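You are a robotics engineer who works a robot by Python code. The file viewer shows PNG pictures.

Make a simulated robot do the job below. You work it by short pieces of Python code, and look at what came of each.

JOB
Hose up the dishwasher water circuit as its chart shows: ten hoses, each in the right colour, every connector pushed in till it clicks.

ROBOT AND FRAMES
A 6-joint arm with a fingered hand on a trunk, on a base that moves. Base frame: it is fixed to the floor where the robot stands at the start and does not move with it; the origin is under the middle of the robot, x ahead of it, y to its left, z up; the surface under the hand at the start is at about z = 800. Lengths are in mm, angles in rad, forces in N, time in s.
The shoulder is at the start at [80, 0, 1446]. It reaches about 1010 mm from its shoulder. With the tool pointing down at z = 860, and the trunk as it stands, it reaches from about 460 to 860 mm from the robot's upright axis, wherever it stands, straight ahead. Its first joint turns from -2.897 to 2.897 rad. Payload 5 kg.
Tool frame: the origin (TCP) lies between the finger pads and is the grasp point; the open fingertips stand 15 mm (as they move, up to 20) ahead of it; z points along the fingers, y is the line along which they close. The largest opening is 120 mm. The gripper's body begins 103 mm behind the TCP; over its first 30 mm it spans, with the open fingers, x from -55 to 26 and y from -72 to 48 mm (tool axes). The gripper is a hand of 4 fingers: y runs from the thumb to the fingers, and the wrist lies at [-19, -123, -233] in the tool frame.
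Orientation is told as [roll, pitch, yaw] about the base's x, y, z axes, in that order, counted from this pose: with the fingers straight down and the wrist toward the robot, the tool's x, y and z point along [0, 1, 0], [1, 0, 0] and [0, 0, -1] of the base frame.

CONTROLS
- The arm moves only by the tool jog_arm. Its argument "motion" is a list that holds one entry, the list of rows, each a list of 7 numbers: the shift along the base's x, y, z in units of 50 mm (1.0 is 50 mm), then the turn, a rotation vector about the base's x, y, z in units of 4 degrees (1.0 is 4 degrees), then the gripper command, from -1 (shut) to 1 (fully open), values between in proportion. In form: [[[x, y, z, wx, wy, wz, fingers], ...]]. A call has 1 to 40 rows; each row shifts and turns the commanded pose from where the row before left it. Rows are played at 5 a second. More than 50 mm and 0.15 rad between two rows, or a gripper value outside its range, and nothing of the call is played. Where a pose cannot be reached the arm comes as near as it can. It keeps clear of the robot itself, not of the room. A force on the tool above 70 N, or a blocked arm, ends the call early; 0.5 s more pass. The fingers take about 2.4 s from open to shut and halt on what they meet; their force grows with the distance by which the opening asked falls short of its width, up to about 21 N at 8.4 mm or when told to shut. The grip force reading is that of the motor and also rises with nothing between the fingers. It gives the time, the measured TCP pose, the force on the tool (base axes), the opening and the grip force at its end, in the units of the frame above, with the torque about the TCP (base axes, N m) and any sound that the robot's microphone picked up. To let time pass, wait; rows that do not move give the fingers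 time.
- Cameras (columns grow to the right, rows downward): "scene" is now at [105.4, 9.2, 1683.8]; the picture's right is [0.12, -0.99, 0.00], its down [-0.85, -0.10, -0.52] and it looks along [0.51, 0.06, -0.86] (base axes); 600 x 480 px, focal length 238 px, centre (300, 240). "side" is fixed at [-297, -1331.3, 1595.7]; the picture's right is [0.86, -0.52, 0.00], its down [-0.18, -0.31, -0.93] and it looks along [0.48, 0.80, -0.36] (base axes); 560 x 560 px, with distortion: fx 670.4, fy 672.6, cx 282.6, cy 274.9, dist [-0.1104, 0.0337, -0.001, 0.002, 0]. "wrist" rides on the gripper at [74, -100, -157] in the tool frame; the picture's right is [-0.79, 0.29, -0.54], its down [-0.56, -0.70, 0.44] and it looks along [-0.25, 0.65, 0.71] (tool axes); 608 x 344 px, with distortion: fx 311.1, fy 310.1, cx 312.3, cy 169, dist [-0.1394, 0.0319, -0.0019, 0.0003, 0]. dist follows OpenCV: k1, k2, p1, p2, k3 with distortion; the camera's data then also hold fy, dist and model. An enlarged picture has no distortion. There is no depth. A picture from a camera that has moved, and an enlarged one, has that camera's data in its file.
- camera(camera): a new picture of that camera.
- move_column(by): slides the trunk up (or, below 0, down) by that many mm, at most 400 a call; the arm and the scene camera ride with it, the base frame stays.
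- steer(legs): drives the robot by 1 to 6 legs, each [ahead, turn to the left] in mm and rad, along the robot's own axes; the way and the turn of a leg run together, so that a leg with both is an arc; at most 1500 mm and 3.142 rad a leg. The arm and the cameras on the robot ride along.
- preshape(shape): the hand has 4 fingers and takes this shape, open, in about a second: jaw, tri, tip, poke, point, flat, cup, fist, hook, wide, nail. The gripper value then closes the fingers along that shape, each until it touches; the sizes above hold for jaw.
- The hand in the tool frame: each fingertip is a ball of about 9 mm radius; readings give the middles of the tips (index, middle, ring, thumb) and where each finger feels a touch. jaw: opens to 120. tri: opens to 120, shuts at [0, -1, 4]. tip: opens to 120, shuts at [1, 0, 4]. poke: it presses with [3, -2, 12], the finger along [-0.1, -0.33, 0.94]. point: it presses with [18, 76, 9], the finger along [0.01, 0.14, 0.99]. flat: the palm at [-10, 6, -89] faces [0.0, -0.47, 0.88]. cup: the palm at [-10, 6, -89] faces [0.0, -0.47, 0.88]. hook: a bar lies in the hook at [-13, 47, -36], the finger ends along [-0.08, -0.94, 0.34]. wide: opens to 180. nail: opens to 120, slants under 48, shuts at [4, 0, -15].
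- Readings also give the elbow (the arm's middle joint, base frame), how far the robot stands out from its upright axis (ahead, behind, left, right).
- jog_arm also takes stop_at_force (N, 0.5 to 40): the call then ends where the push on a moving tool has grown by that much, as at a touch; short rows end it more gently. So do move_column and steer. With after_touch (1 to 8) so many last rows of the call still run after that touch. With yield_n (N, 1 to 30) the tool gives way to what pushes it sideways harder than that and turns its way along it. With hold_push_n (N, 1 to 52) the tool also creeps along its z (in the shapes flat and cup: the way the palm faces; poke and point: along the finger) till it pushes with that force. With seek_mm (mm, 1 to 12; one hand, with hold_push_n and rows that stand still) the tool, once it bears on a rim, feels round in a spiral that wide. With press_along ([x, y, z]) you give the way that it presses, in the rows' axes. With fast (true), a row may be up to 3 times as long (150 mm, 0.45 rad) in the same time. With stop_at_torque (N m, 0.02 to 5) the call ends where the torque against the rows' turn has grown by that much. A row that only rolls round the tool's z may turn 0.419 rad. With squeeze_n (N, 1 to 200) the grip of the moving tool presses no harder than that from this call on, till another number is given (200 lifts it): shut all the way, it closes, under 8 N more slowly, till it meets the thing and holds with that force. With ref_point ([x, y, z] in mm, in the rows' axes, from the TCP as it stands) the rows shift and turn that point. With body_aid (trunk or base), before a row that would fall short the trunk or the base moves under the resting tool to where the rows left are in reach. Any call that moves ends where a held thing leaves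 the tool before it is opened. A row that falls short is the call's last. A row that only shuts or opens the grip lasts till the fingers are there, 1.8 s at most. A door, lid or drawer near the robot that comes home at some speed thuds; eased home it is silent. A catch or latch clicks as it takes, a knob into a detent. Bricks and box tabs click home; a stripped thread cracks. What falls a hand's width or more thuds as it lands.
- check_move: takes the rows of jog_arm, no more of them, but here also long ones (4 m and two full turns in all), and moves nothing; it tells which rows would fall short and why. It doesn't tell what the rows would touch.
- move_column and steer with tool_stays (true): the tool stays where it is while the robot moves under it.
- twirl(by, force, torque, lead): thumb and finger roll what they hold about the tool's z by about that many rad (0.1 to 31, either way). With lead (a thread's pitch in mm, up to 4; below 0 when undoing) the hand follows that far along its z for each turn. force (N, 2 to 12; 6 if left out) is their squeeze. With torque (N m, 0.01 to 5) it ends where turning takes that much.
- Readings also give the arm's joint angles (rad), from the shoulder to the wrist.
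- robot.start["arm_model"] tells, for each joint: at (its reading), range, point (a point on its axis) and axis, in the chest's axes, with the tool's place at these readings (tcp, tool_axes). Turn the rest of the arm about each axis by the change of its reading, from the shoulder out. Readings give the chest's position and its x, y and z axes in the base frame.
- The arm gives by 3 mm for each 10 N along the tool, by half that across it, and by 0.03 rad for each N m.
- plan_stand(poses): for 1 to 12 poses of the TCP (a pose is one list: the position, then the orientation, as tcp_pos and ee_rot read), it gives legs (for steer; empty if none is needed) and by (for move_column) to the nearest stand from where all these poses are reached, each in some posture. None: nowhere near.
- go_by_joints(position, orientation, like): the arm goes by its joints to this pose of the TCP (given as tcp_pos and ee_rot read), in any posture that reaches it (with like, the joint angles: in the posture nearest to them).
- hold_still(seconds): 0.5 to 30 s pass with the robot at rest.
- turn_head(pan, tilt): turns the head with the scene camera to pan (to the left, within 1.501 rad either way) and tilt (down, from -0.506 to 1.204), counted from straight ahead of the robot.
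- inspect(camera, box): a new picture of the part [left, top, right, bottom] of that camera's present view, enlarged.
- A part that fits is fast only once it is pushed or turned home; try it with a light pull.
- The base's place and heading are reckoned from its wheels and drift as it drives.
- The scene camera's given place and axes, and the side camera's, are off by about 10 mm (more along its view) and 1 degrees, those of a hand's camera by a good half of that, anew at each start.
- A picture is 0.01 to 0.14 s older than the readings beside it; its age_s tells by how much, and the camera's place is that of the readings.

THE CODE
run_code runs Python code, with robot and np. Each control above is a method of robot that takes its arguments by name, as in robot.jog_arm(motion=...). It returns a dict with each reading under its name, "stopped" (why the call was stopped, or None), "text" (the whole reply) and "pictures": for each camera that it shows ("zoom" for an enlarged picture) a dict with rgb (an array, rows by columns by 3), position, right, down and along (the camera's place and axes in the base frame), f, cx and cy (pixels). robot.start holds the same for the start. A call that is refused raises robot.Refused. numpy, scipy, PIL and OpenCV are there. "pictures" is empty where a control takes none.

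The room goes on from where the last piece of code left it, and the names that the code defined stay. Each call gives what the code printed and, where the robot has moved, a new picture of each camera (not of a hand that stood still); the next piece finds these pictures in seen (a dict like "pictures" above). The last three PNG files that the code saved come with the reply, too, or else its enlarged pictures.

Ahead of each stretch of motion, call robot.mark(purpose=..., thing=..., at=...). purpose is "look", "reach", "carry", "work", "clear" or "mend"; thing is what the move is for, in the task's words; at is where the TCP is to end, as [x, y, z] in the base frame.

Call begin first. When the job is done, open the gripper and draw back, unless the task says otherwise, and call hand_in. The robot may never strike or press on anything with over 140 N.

Request:
begin()

```text
The code runs in /workdir/runs/start0.
time_s: 0.0
tcp_pos: [504.7, 506.7, 1075.1]
ee_rot: [0.0, 0.001, -0.001]
ft_force: [0.5, 1.1, -0.4]
moment: [-0.02, 0.01, -0.01]
gripper_width: 119.6
grip_force: 0.2
shape: jaw
fingertips: [[8.4, 68.4, 3.8], [-14.4, 68.7, 4.8], [-36.0, 69.6, -0.2], [0.8, -69.4, 1.8]]
joint angles: [-1.018, 0.635, 0.0, 1.552, -0.55, -1.775, 0.789]
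elbow: [220.8, 231.4, 1143.4]
trunk travel left (down, up): [-725.0, 115.0]
robot x, y, heading: [-0.2, -0.7, 0.003]
stands out: [596.0, 296.0, 598.0, 338.0]
chest position: [-0.2, 0.3, 1447.6]
chest axes: [[1.0, 0.0, -0.0001], [0.0, 1.0, -0.0002], [0.0001, 0.0002, 1.0]]
head pan, tilt: [0.117, 1.026]
at 0 s; pictures: scene, wrist, side
```

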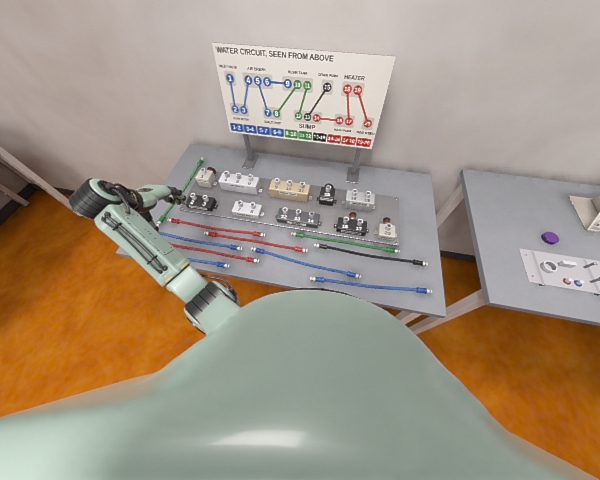

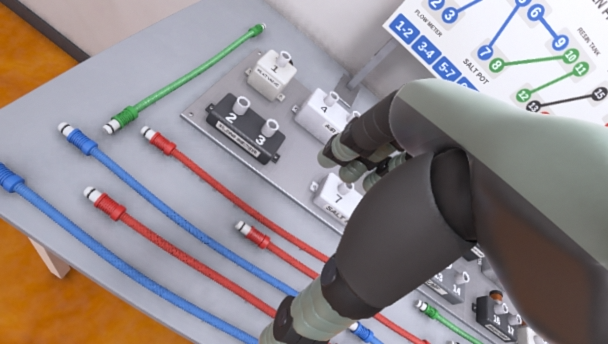

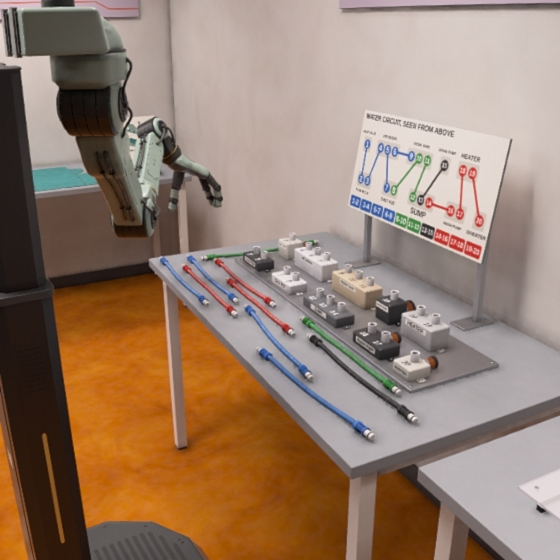

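```python
import numpy as np, cv2, json
from PIL import Image
print(robot.start.keys())
for k,v in robot.start.items():
    if k!='pictures': print(k, v)
for k,p in robot.start['pictures'].items():
    print(k, {a:b for a,b in p.items() if a!='rgb'})
r=robot.inspect(camera='scene', box=[205,35,405,160])
Image.fromarray(r['pictures']['zoom']['rgb']).save('chart.png'); print(r['text']); print({a:(b if a!='rgb' else b.shape) for a,b in r['pictures']['zoom'].items()})
r=robot.inspect(camera='scene', box=[175,150,315,260])
Image.fromarray(r['pictures']['zoom']['rgb']).save('b1.png')
r=robot.inspect(camera='scene', box=[275,160,415,270])
Image.fromarray(r['pictures']['zoom']['rgb']).save('b2.png')
```

```text
dict_keys(['stopped', 'text', 'time_s', 'tcp_pos', 'ee_rot', 'ft_force', 'moment', 'gripper_width', 'grip_force', 'shape', 'fingertips', 'joint angles', 'elbow', 'trunk travel left (down, up)', 'robot x, y, heading', 'stands out', 'chest position', 'chest axes', 'head pan, tilt', 'pictures', 'arm_model'])
stopped None
text time_s: 0.0
tcp_pos: [504.7, 506.7, 1075.1]
ee_rot: [0.0, 0.001, -0.001]
ft_force: [0.5, 1.1, -0.4]
moment: [-0.02, 0.01, -0.01]
gripper_width: 119.6
grip_force: 0.2
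shape: jaw
fingertips: [[8.4, 68.4, 3.8], [-14.4, 68.7, 4.8], [-36.0, 69.6, -0.2], [0.8, -69.4, 1.8]]
joint angles: [-1.018, 0.635, 0.0, 1.552, -0.55, -1.775, 0.789]
elbow: [220.8, 231.4, 1143.4]
trunk travel left (down, up): [-725.0, 115.0]
robot x, y, heading: [-0.2, -0.7, 0.003]
stands out: [596.0, 296.0, 598.0, 338.0]
chest position: [-0.2, 0.3, 1447.6]
chest axes: [[1.0, 0.0, -0.0001], [0.0, 1.0, -0.0002], [0.0001, 0.0002, 1.0]]
head pan, tilt: [0.117, 1.026]
time_s 0.0
tcp_pos [504.7, 506.7, 1075.1]
ee_rot [0.0, 0.001, -0.001]
ft_force [0.5, 1.1, -0.4]
moment [-0.02, 0.01, -0.01]
gripper_width 119.6
grip_force 0.2
shape jaw
fingertips [[8.4, 68.4, 3.8], [-14.4, 68.7, 4.8], [-36.0, 69.6, -0.2], [0.8, -69.4, 1.8]]
joint angles [-1.018, 0.635, 0.0, 1.552, -0.55, -1.775, 0.789]
elbow [220.8, 231.4, 1143.4]
trunk travel left (down, up) [-725.0, 115.0]
robot x, y, heading [-0.2, -0.7, 0.003]
stands out [596.0, 296.0, 598.0, 338.0]
chest position [-0.2, 0.3, 1447.6]
chest axes [[1.0, 0.0, -0.0001], [0.0, 1.0, -0.0002], [0.0001, 0.0002, 1.0]]
head pan, tilt [0.117, 1.026]
arm_model {'at': [-1.0177, 0.63565, 0.0, 1.55073, -0.54978, -1.77535, 0.78906], 'range': [[-2.86234, 2.86234], [-1.15192, 2.16421], [0.0, 0.0], [0.03491, 2.56563], [-2.86234, 2.86234], [-2.00713, 2.00713], [-3.00197, 3.00197]], 'point': [[79.9, -0.3, 103.1], [79.9, -0.3, -1.9], [118.0, 61.5, -100.2], [223.2, 232.0, -306.5], [281.6, 326.5, -275.3], [380.7, 487.1, -141.8], [422.8, 487.1, -197.7]], 'axis': [[0.0001, 0.0002, -1.0], [0.8509, -0.5253, 0.0], [0.0, 0.0, 0.0], [0.8509, -0.5253, 0.0], [0.4288, 0.6946, 0.5776], [0.567, -0.7047, 0.4265], [0.6015, 0.0006, -0.7989]], 'slides': [False, False, False, False, False, False, False], 'tcp': [503.6, 506.7, -374.8], 'tool_axes': [[-0.0002, 1.0, 0.0006], [1.0, 0.0002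, -0.0004], [-0.0004, 0.0006, -1.0]]}
scene {'position': array([ 105.4,    9.2, 1683.8]), 'right': array([ 1.175e-01, -9.931e-01,  2.000e-04]), 'down': array([-0.8496, -0.1006, -0.5177]), 'along': array([ 0.5142,  0.0607, -0.8555]), 'f': 237.9, 'cx': 300.0, 'cy': 240.0, 'age_s': 0.042}
wrist {'position': array([ 404.1,  579.4, 1232.6]), 'right': array([ 0.2875, -0.7895,  0.5423]), 'down': array([-0.7006, -0.5594, -0.4429]), 'along': array([ 0.653 , -0.2526, -0.7139]), 'f': 311.1, 'cx': 312.3, 'cy': 169.0, 'fy': 310.1, 'dist': array([-0.1394,  0.0319, -0.0019,  0.0003,  0.    ]), 'model': 'radial', 'age_s': 0.039}
side {'position': array([ -297. , -1331.3,  1595.7]), 'right': array([ 0.8572, -0.515 ,  0.    ]), 'down': array([-0.184 , -0.3062, -0.934 ]), 'along': array([ 0.4811,  0.8006, -0.3572]), 'f': 670.4, 'cx': 282.6, 'cy': 274.9, 'fy': 672.6, 'dist': array([-0.1104,  0.0337, -0.001 ,  0.002 ,  0.    ]), 'model': 'radial', 'age_s': 0.028}
3.00 times; it has an f, cx and cy of its own
{'position': array([ 105.4,    9.2, 1683.8]), 'right': array([ 1.175e-01, -9.931e-01,  2.000e-04]), 'down': array([-0.8496, -0.1006, -0.5177]), 'along': array([ 0.5142,  0.0607, -0.8555]), 'f': 713.8, 'cx': 285.0, 'cy': 667.5, 'age_s': 0.042, 'rgb': (480, 600, 3)}
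at 0 s; pictures: chart.png, b1.png, b2.png
```

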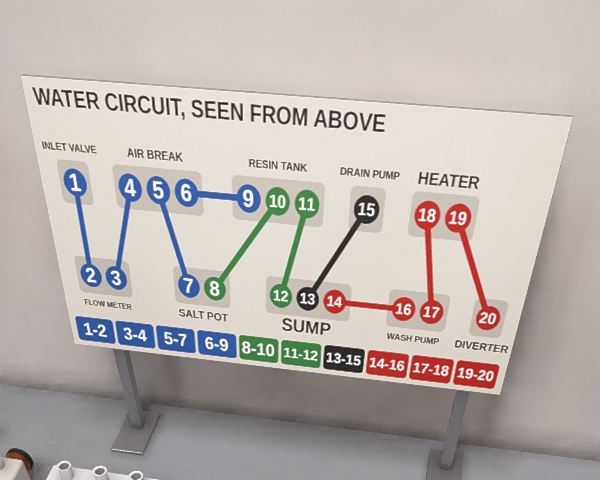

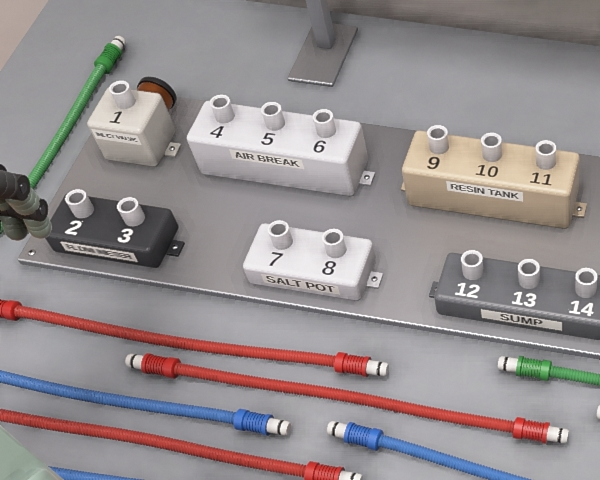

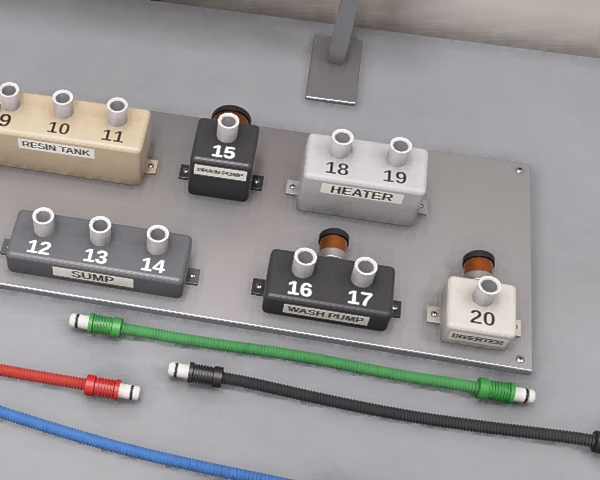

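```python
Z={}
def zoom(cam, box, name):
    r=robot.inspect(camera=cam, box=[int(b) for b in box])
    p=r['pictures']['zoom']; Z[name]=p
    Image.fromarray(p['rgb']).save(name+'.png'); 
    return p
zoom('scene',[140,190,280,302],'h1')
zoom('scene',[240,210,440,310],'h2')
zoom('side',[140,210,360,430],'s1')
```

```text
at 0 s; pictures: h1.png, h2.png, s1.png
```

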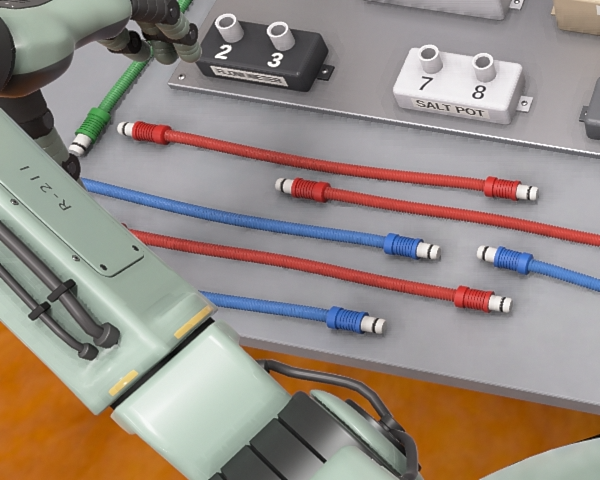

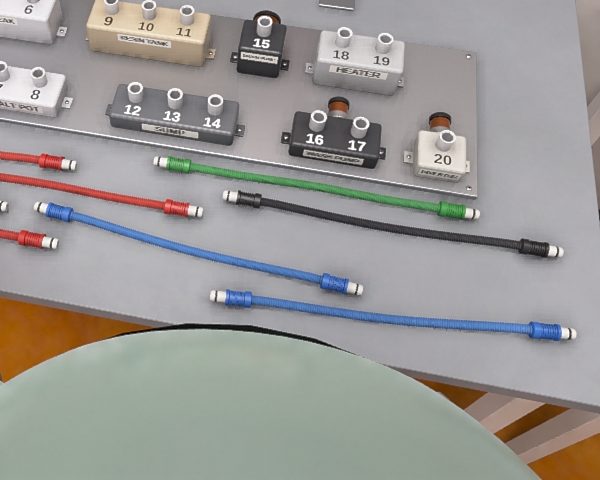

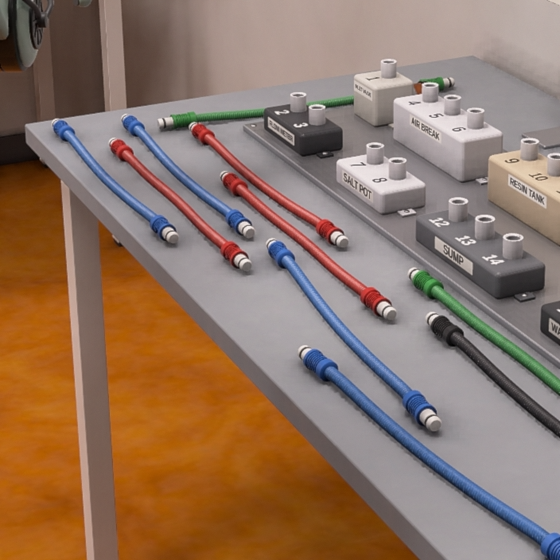

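```python
zoom('side',[330,290,470,430],'s2')
zoom('wrist',[40,100,200,230],'w1')
zoom('wrist',[190,30,370,170],'w2')
```

```text
at 0 s; pictures: s2.png, w1.png, w2.png
```

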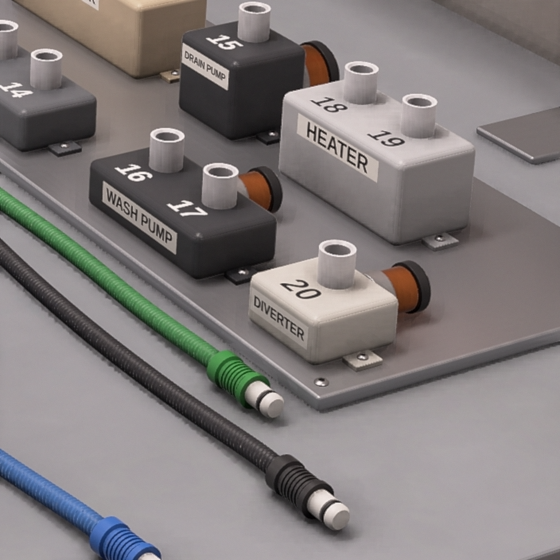

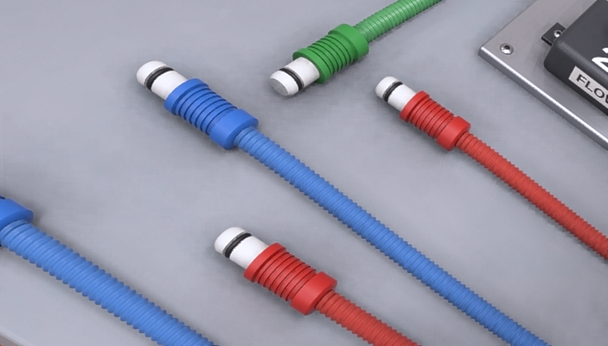

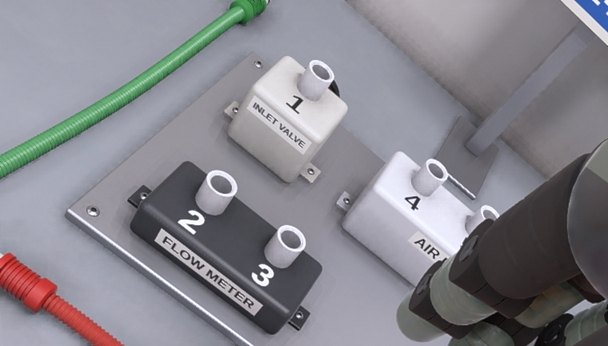

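```python
import time, os
print(os.getcwd())
from scipy.spatial.transform import Rotation as Rot
from scipy.optimize import least_squares
SZ={'scene':(600,480),'side':(560,560),'wrist':(608,344)}
def mosaic(cam, box, s=6):
    W,H=SZ[cam]; w=W/s; h=H/s
    x0,y0,x1,y1=box
    nx=max(1,int(np.ceil((x1-x0)/(w*0.85)))); ny=max(1,int(np.ceil((y1-y0)/(h*0.85))))
    tiles=[]
    for i in range(nx):
        for j in range(ny):
            cx=x0+(i+.5)*(x1-x0)/nx; cy=y0+(j+.5)*(y1-y0)/ny
            l=min(max(cx-w/2,0),W-w); t=min(max(cy-h/2,0),H-h)
            r=robot.inspect(camera=cam, box=[float(l),float(t),float(l+w),float(t+h)])
            tiles.append(r['pictures']['zoom'])
    return tiles
t0=time.time()
T=mosaic('scene',[150,150,440,300]); print(time.time()-t0)
for t in T: print(t['f'],t['cx'],t['cy'],t['along'])
t0=time.time()
T2=mosaic('side',[150,225,450,450]); print(time.time()-t0)
for t in T2: print(t['f'],t['cx'],t['cy'],t['along'], t.get('fy'))
```

```text
/workdir/runs/start0
7.144771575927734
1427.7 982.8 630.0 [ 0.5142  0.0607 -0.8555]
1427.7 982.8 330.0 [ 0.5142  0.0607 -0.8555]
1427.7 982.8 30.0 [ 0.5142  0.0607 -0.8555]
1427.7 547.2 630.0 [ 0.5142  0.0607 -0.8555]
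1427.7 547.2 330.0 [ 0.5142  0.0607 -0.8555]
1427.7 547.2 30.0 [ 0.5142  0.0607 -0.8555]
1427.7 112.8 630.0 [ 0.5142  0.0607 -0.8555]
1427.7 112.8 330.0 [ 0.5142  0.0607 -0.8555]
1427.7 112.8 30.0 [ 0.5142  0.0607 -0.8555]
1427.7 -322.8 630.0 [ 0.5142  0.0607 -0.8555]
1427.7 -322.8 330.0 [ 0.5142  0.0607 -0.8555]
1427.7 -322.8 30.0 [ 0.5142  0.0607 -0.8555]
9.244213581085205
3981.3 847.7 353.7 [ 0.4811  0.8006 -0.3572] None
3963.6 846.4 -92.1 [ 0.4811  0.8006 -0.3572] None
3928.5 844.1 -532.8 [ 0.4811  0.8006 -0.3572] None
4010.1 400.6 354.0 [ 0.4811  0.8006 -0.3572] None
4002.9 400.8 -94.3 [ 0.4811  0.8006 -0.3572] None
3960.0 400.6 -536.6 [ 0.4811  0.8006 -0.3572] None
4010.1 -49.2 354.0 [ 0.4811  0.8006 -0.3572] None
3999.3 -49.0 -94.0 [ 0.4811  0.8006 -0.3572] None
3956.5 -47.0 -536.2 [ 0.4811  0.8006 -0.3572] None
3974.2 -493.9 353.3 [ 0.4811  0.8006 -0.3572] None
3956.5 -491.7 -92.0 [ 0.4811  0.8006 -0.3572] None
3921.6 -488.1 -531.9 [ 0.4811  0.8006 -0.3572] None
at 0 s; pictures: 032_zoom.png, 033_zoom.png, 034_zoom.png
```

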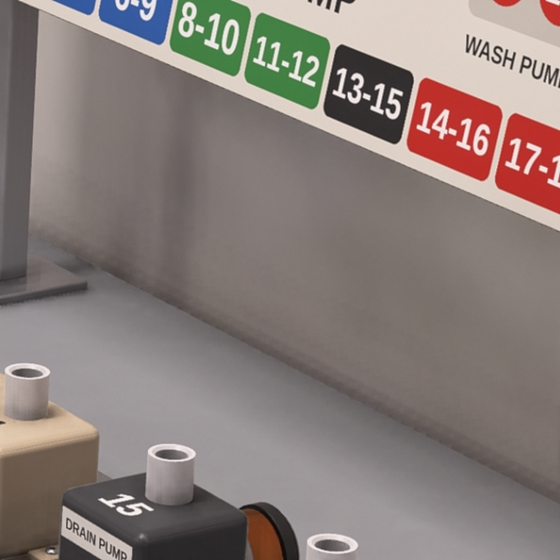

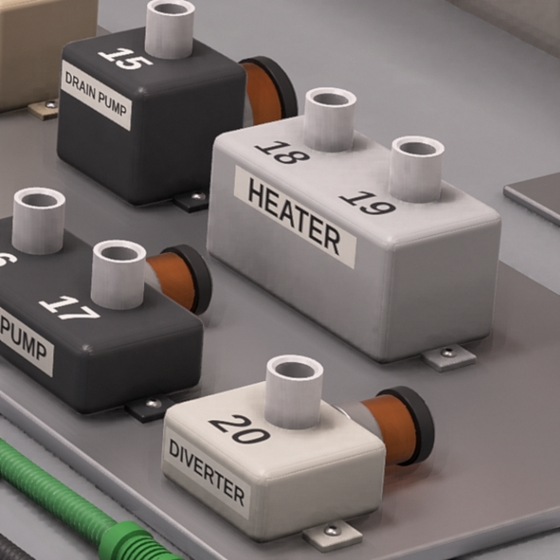

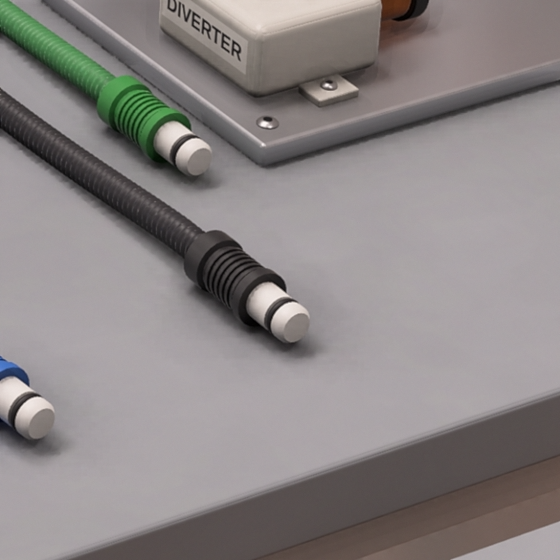

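```python
def stitch(tiles, f=None):
    f=f or tiles[0]['f']
    # extents in normalised coords
    ext=[]
    for t in tiles:
        h,w=t['rgb'].shape[:2]
        ext.append([(0-t['cx'])/t['f'],(0-t['cy'])/t['f'],(w-t['cx'])/t['f'],(h-t['cy'])/t['f']])
    ext=np.array(ext); x0,y0=ext[:,:2].min(0); x1,y1=ext[:,2:].max(0)
    W=int((x1-x0)*f); H=int((y1-y0)*f); cx=-x0*f; cy=-y0*f
    acc=np.zeros((H,W,3),np.float32); wt=np.zeros((H,W),np.float32)
    for t in tiles:
        h,w=t['rgb'].shape[:2]; s=f/t['f']
        M=np.array([[s,0,(0.5-t['cx'])*s+cx-0.5],[0,s,(0.5-t['cy'])*s+cy-0.5]])
        wx=np.minimum(np.arange(w)+1,w-np.arange(w)).astype(np.float32); wy=np.minimum(np.arange(h)+1,h-np.arange(h)).astype(np.float32)
        m=np.minimum(wy[:,None],wx[None,:])**2
        mm=cv2.warpAffine(m,M,(W,H))
        acc+=cv2.warpAffine(t['rgb'].astype(np.float32),M,(W,H),borderMode=cv2.BORDER_REPLICATE)*mm[...,None]; wt+=mm
    out={k:tiles[0][k] for k in ('position','right','down','along')}
    out.update(f=f,cx=cx,cy=cy,rgb=(acc/np.maximum(wt,1e-6)[...,None]).clip(0,255).astype(np.uint8))
    return out
SC0=stitch(T); SD0=stitch(T2,4000.)
Image.fromarray(SC0['rgb']).save('SC0.png'); Image.fromarray(SD0['rgb']).save('SD0.png')
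print(SC0['rgb'].shape,SD0['rgb'].shape)
```

```text
(1080, 1905, 3) (1469, 1928, 3)
at 0 s; pictures: SC0.png, SD0.png
```

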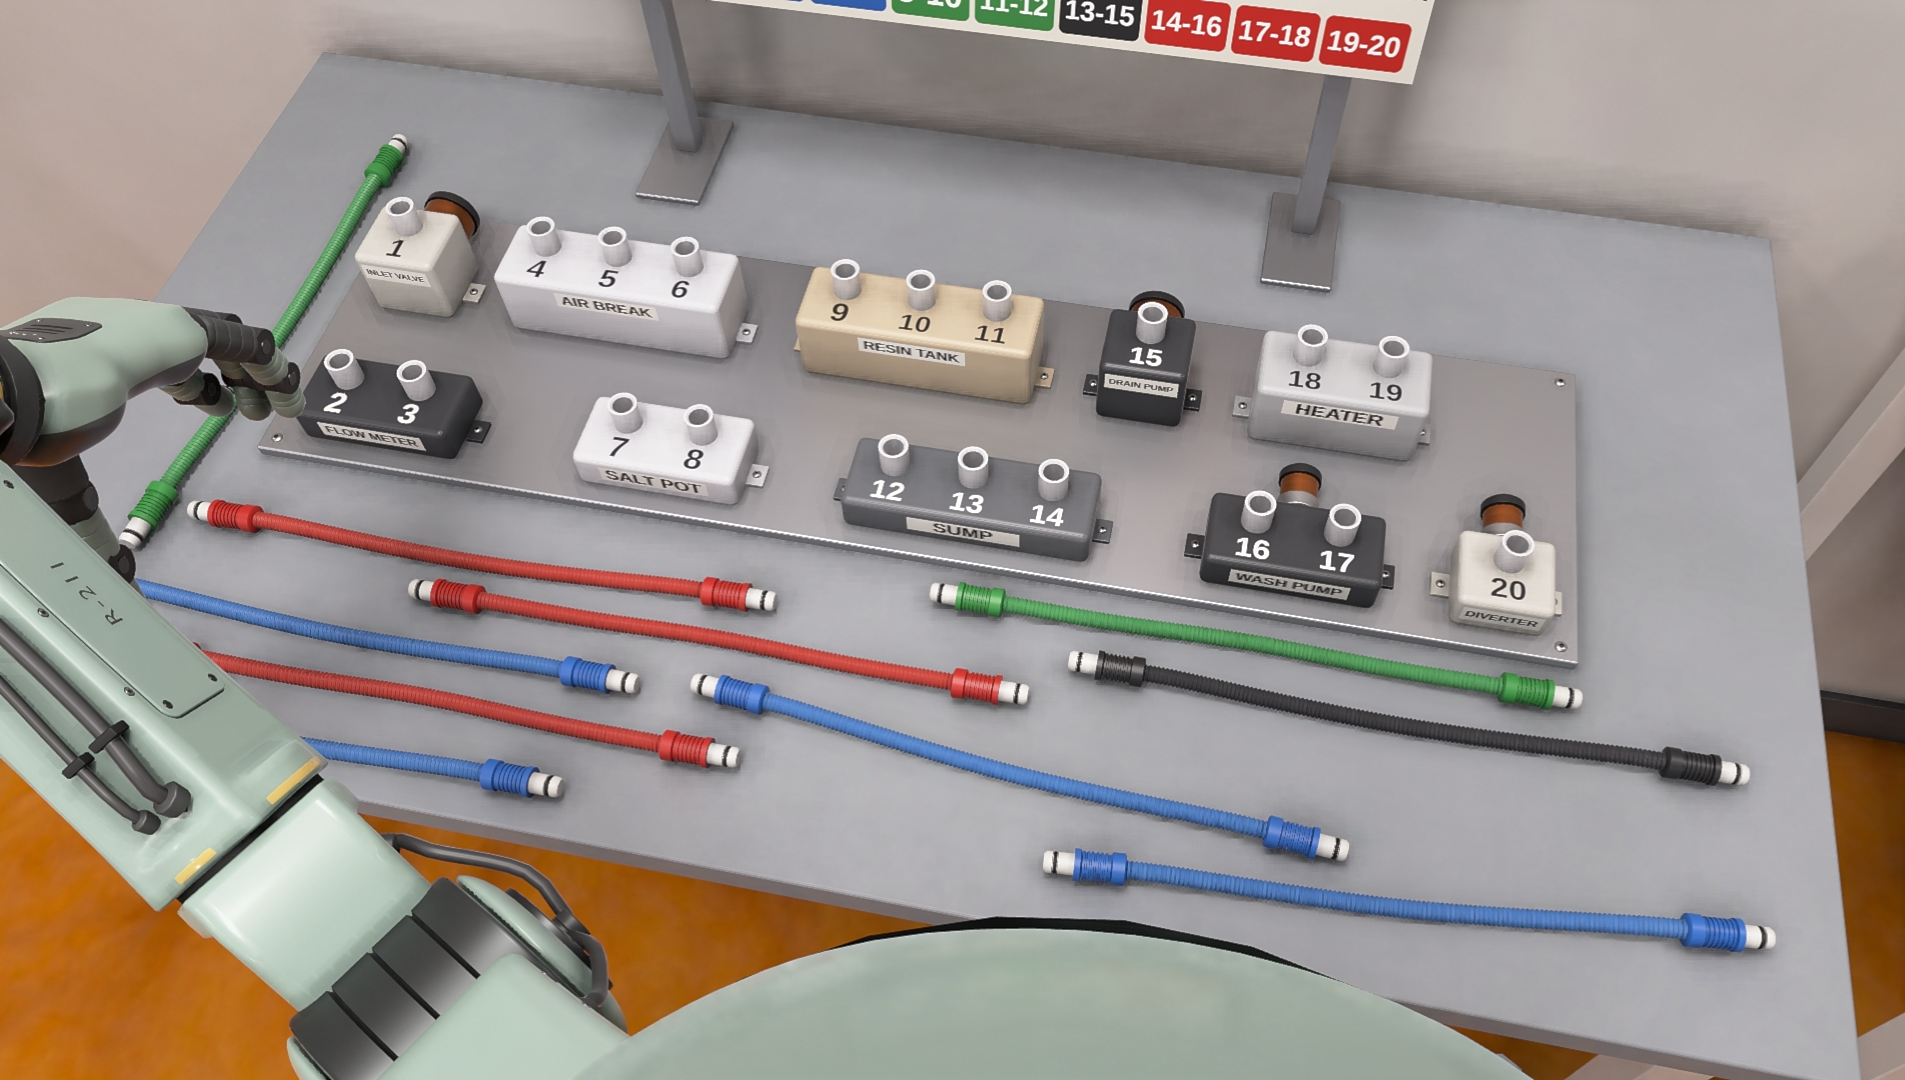

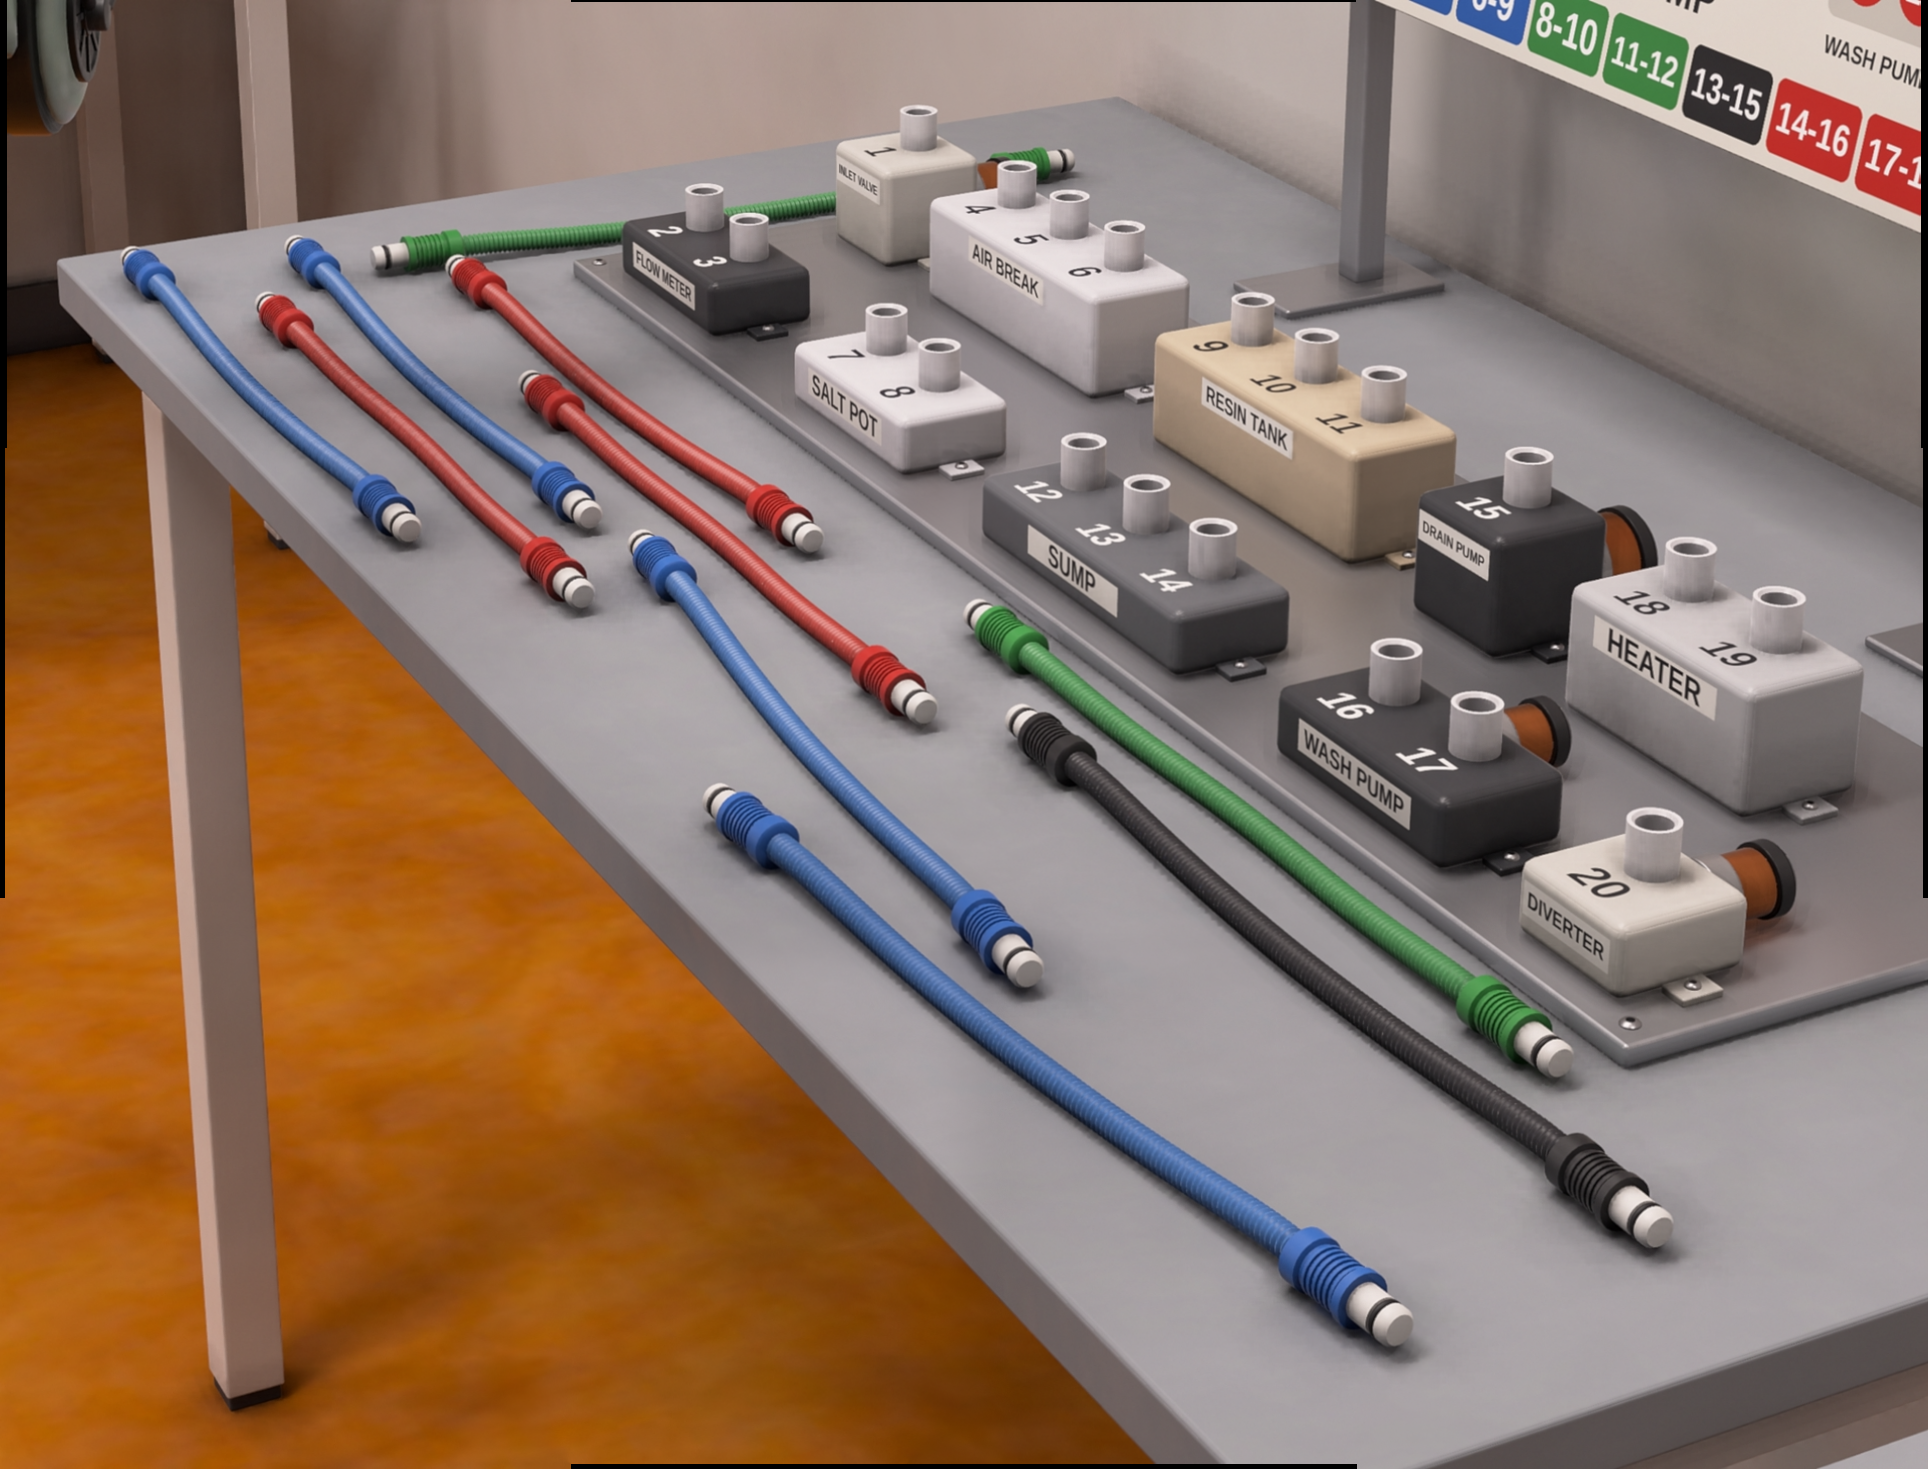

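```python
TW=mosaic('wrist',[0,0,608,344],s=3)
WR0=stitch(TW,900.)
Image.fromarray(WR0['rgb']).save('WR0.png'); print(WR0['rgb'].shape, WR0['cx'],WR0['cy'])
HS0=stitch(mosaic('side',[120,105,240,225]),4000.)
Image.fromarray(HS0['rgb']).save('HS0.png'); print(HS0['rgb'].shape, HS0['cx'],HS0['cy'])
HC0=stitch(mosaic('scene',[60,170,200,260]))
Image.fromarray(HC0['rgb']).save('HC0.png'); print(HC0['rgb'].shape, HC0['cx'],HC0['cy'])
```

```text
(1177, 2074, 3) 1067.3649843558699 573.9672746781115
(934, 934, 3) 1089.2870875951703 1129.17531851624
(750, 1020, 3) 1530.0 525.0
at 0 s; pictures: HS0.png, HC0.png
```

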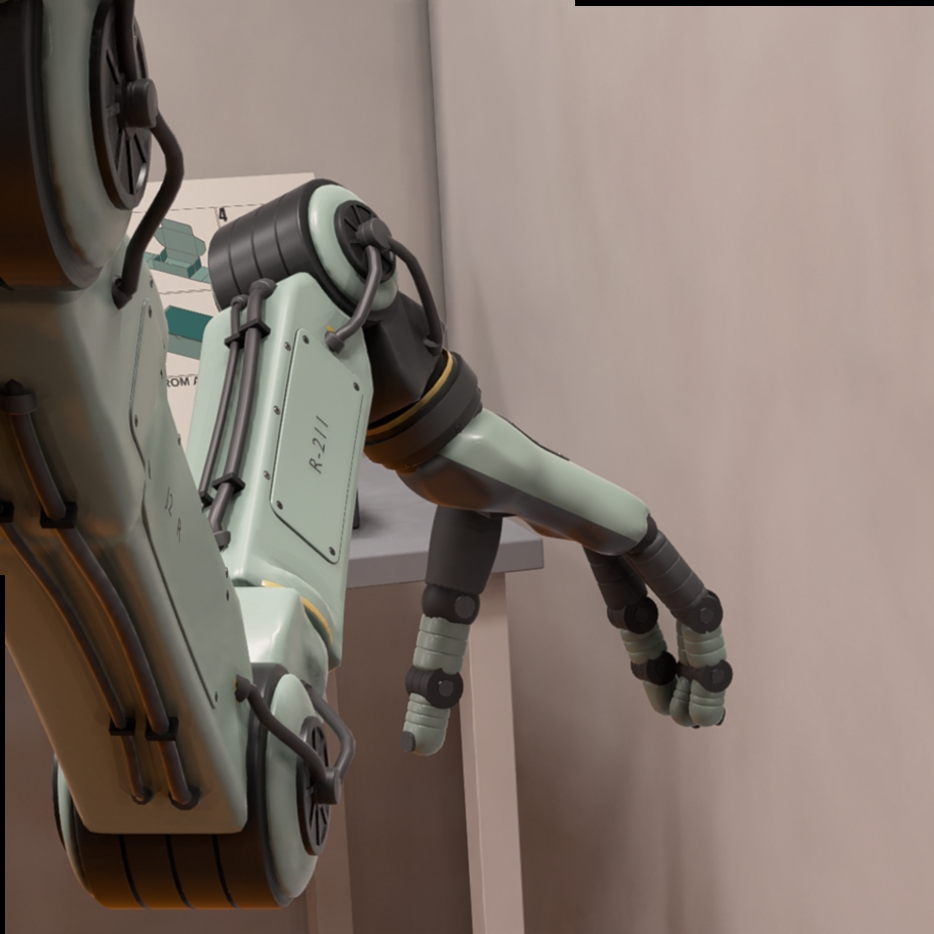

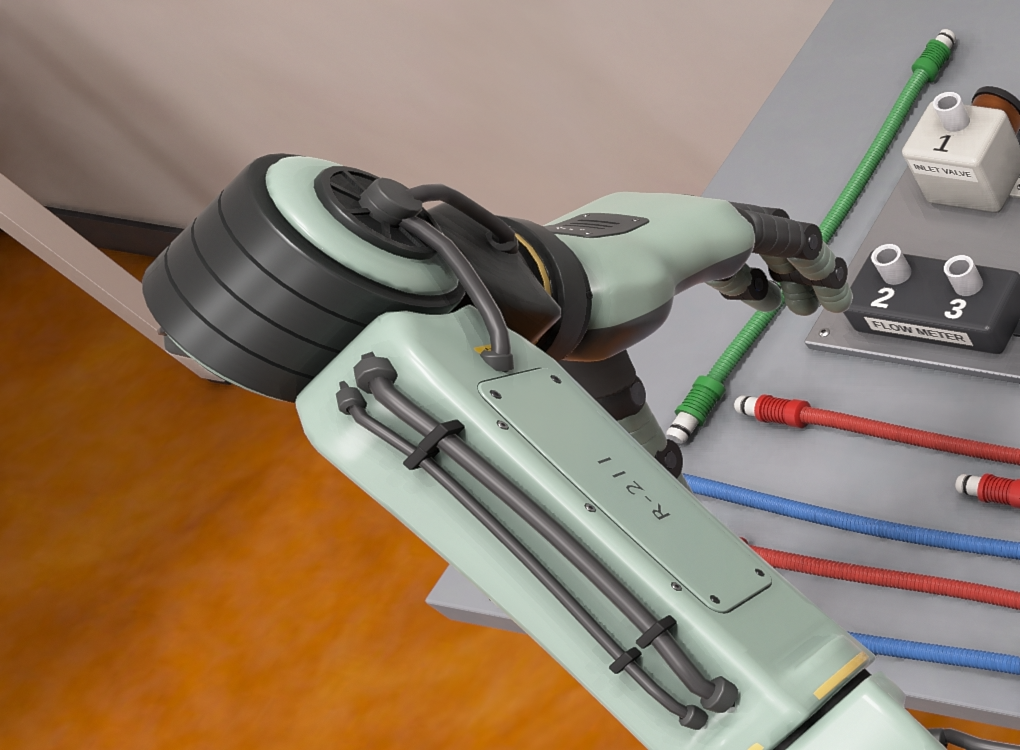

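View /workdir/runs/start0/WR0.png

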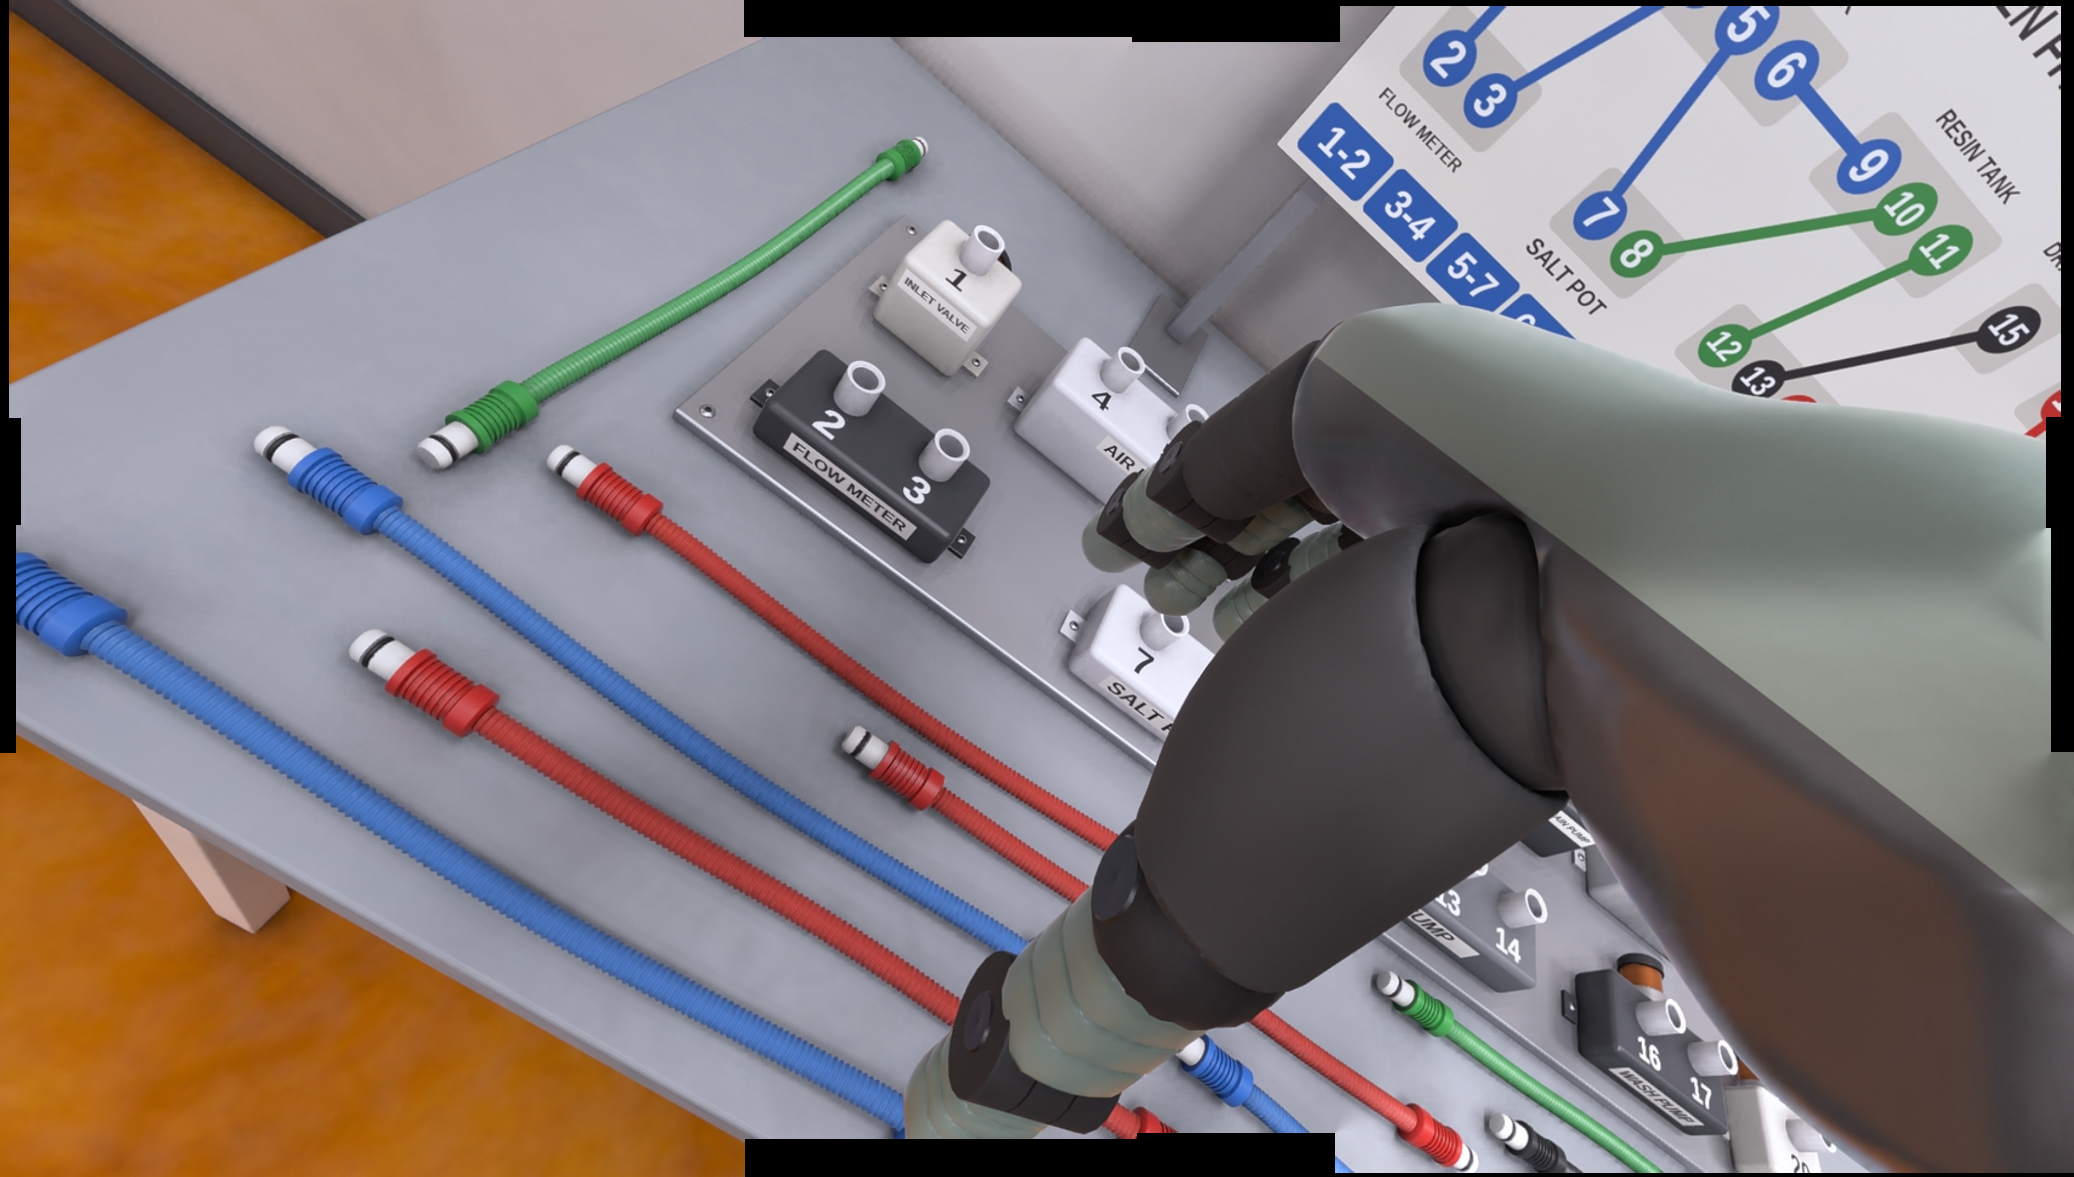

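```python
def camR(p): 
    R=np.array([p['right'],p['down'],p['along']]).T
    U,_,Vt=np.linalg.svd(R); return U@Vt
def proj(p,P):
    P=np.atleast_2d(P); q=(P-p['position'])@camR(p)
    return np.c_[p['cx']+p['f']*q[:,0]/q[:,2], p['cy']+p['f']*q[:,1]/q[:,2]]
def ray(p,uv):
    d=camR(p)@np.array([(uv[0]-p['cx'])/p['f'],(uv[1]-p['cy'])/p['f'],1.]); return np.array(p['position'],float), d/np.linalg.norm(d)
def onz(p,uv,z):
    o,d=ray(p,uv); return o+d*(z-o[2])/d[2]
def tri(obs):
    A=np.zeros((3,3)); b=np.zeros(3); rs=[ray(p,uv) for p,uv in obs]
    for o,d in rs:
        M=np.eye(3)-np.outer(d,d); A+=M; b+=M@o
    P=np.linalg.solve(A,b)
    return P,[float(np.linalg.norm(np.cross(P-o,d))) for o,d in rs]
pc={1:(400,209),2:(339,362),3:(412,373),4:(540,229),5:(612,239),6:(684,249),7:(622,405),8:(698,416),9:(845,271),10:(920,282),11:(996,293),12:(892,447),13:(972,459),14:(1053,472),15:(1152,315),16:(1259,505),17:(1345,518),18:(1311,337),19:(1393,349),20:(1517,544)}
ps={1:(918,112),2:(704,190),3:(749,220),4:(1017,167),5:(1070,197),6:(1125,228),7:(886,311),8:(940,346),9:(1253,300),10:(1317,336),11:(1384,374),12:(1083,441),13:(1146,484),14:(1213,528),15:(1529,457),16:(1396,650),17:(1477,703),18:(1691,548),19:(1779,597),20:(1654,820)}
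pw={1:(988,241),2:(866,380),3:(951,447),4:(1129,360),7:(1175,626),14:(1535,906),16:(1675,1016),17:(1727,1057)}
P0={}
for k in pc:
    obs=[(SC0,pc[k]),(SD0,ps[k])]+([(WR0,pw[k])] if k in pw else [])
    P0[k],e=tri(obs); print(k,P0[k].round(1),np.round(e,1))
from scipy.ndimage import map_coordinates, gaussian_filter
def gray(p):
    if 'g' not in p: p['g']=p['rgb'].astype(np.float32).mean(2)
    return p['g']
def samp(p,P,img=None):
    uv=proj(p,P); return map_coordinates(gray(p) if img is None else img,[uv[:,1]-.5,uv[:,0]-.5],order=1,mode='nearest')
def rectify(p,C,half=16,res=0.1):
    a=np.arange(-half,half,res)+res/2; X,Y=np.meshgrid(-a,-a,indexing='ij')
    P=np.c_[C[0]+X.ravel(),C[1]+Y.ravel(),np.full(X.size,C[2])]
    return np.dstack([samp(p,P,p['rgb'][...,c].astype(np.float32)).reshape(X.shape) for c in range(3)]).astype(np.uint8)
rows=[]
for p,d in ((SC0,pc),(SD0,ps),(WR0,pw)):
    rows.append(np.hstack([rectify(p,onz(p,d[k],P0[k][2])) for k in (1,2,3,4,14,16)]))
Image.fromarray(np.vstack(rows)).save('t.png')
```

```text
1 [909.4 585.2 887.2] [16.4 12.7  8.9]
2 [771.2 595.2 859.5] [15.5 13.8  7.8]
3 [767.9 536.4 858.9] [15.  13.8  7.6]
4 [902.7 468.1 887.1] [14.9 12.5  9. ]
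5 [879.7 389.1 899.5] [9.4 9.4]
6 [876.9 332.3 898.7] [9.1 9.1]
7 [754.7 366.9 860.8] [12.4 13.1  6.4]
8 [739.5 296.5 869.6] [10.4 10.4]
9 [869.2 206.8 898.4] [8.8 8.8]
10 [865.9 149.2 897.7] [8.3 8.3]
11 [862.5  91.3 897.1] [8. 8.]
12 [729.6 151.9 868.9] [9.4 9.4]
13 [726.1  93.6 868.1] [9.4 9.4]
14 [732.2  40.7 862.7] [ 8.7 12.5  8.2]
15 [855.3 -25.7 896.2] [7.7 7.7]
16 [ 721.2 -108.1  863.6] [ 7.  11.9  9. ]
17 [ 717.  -168.1  864.2] [ 7.1 11.9  9.3]
18 [ 848.4 -142.7  895.6] [7.3 7.3]
19 [ 844.  -202.1  895.8] [6.8 6.8]
20 [ 700.5 -289.3  867. ] [7.3 7.3]
at 0 s; pictures: t.png
```

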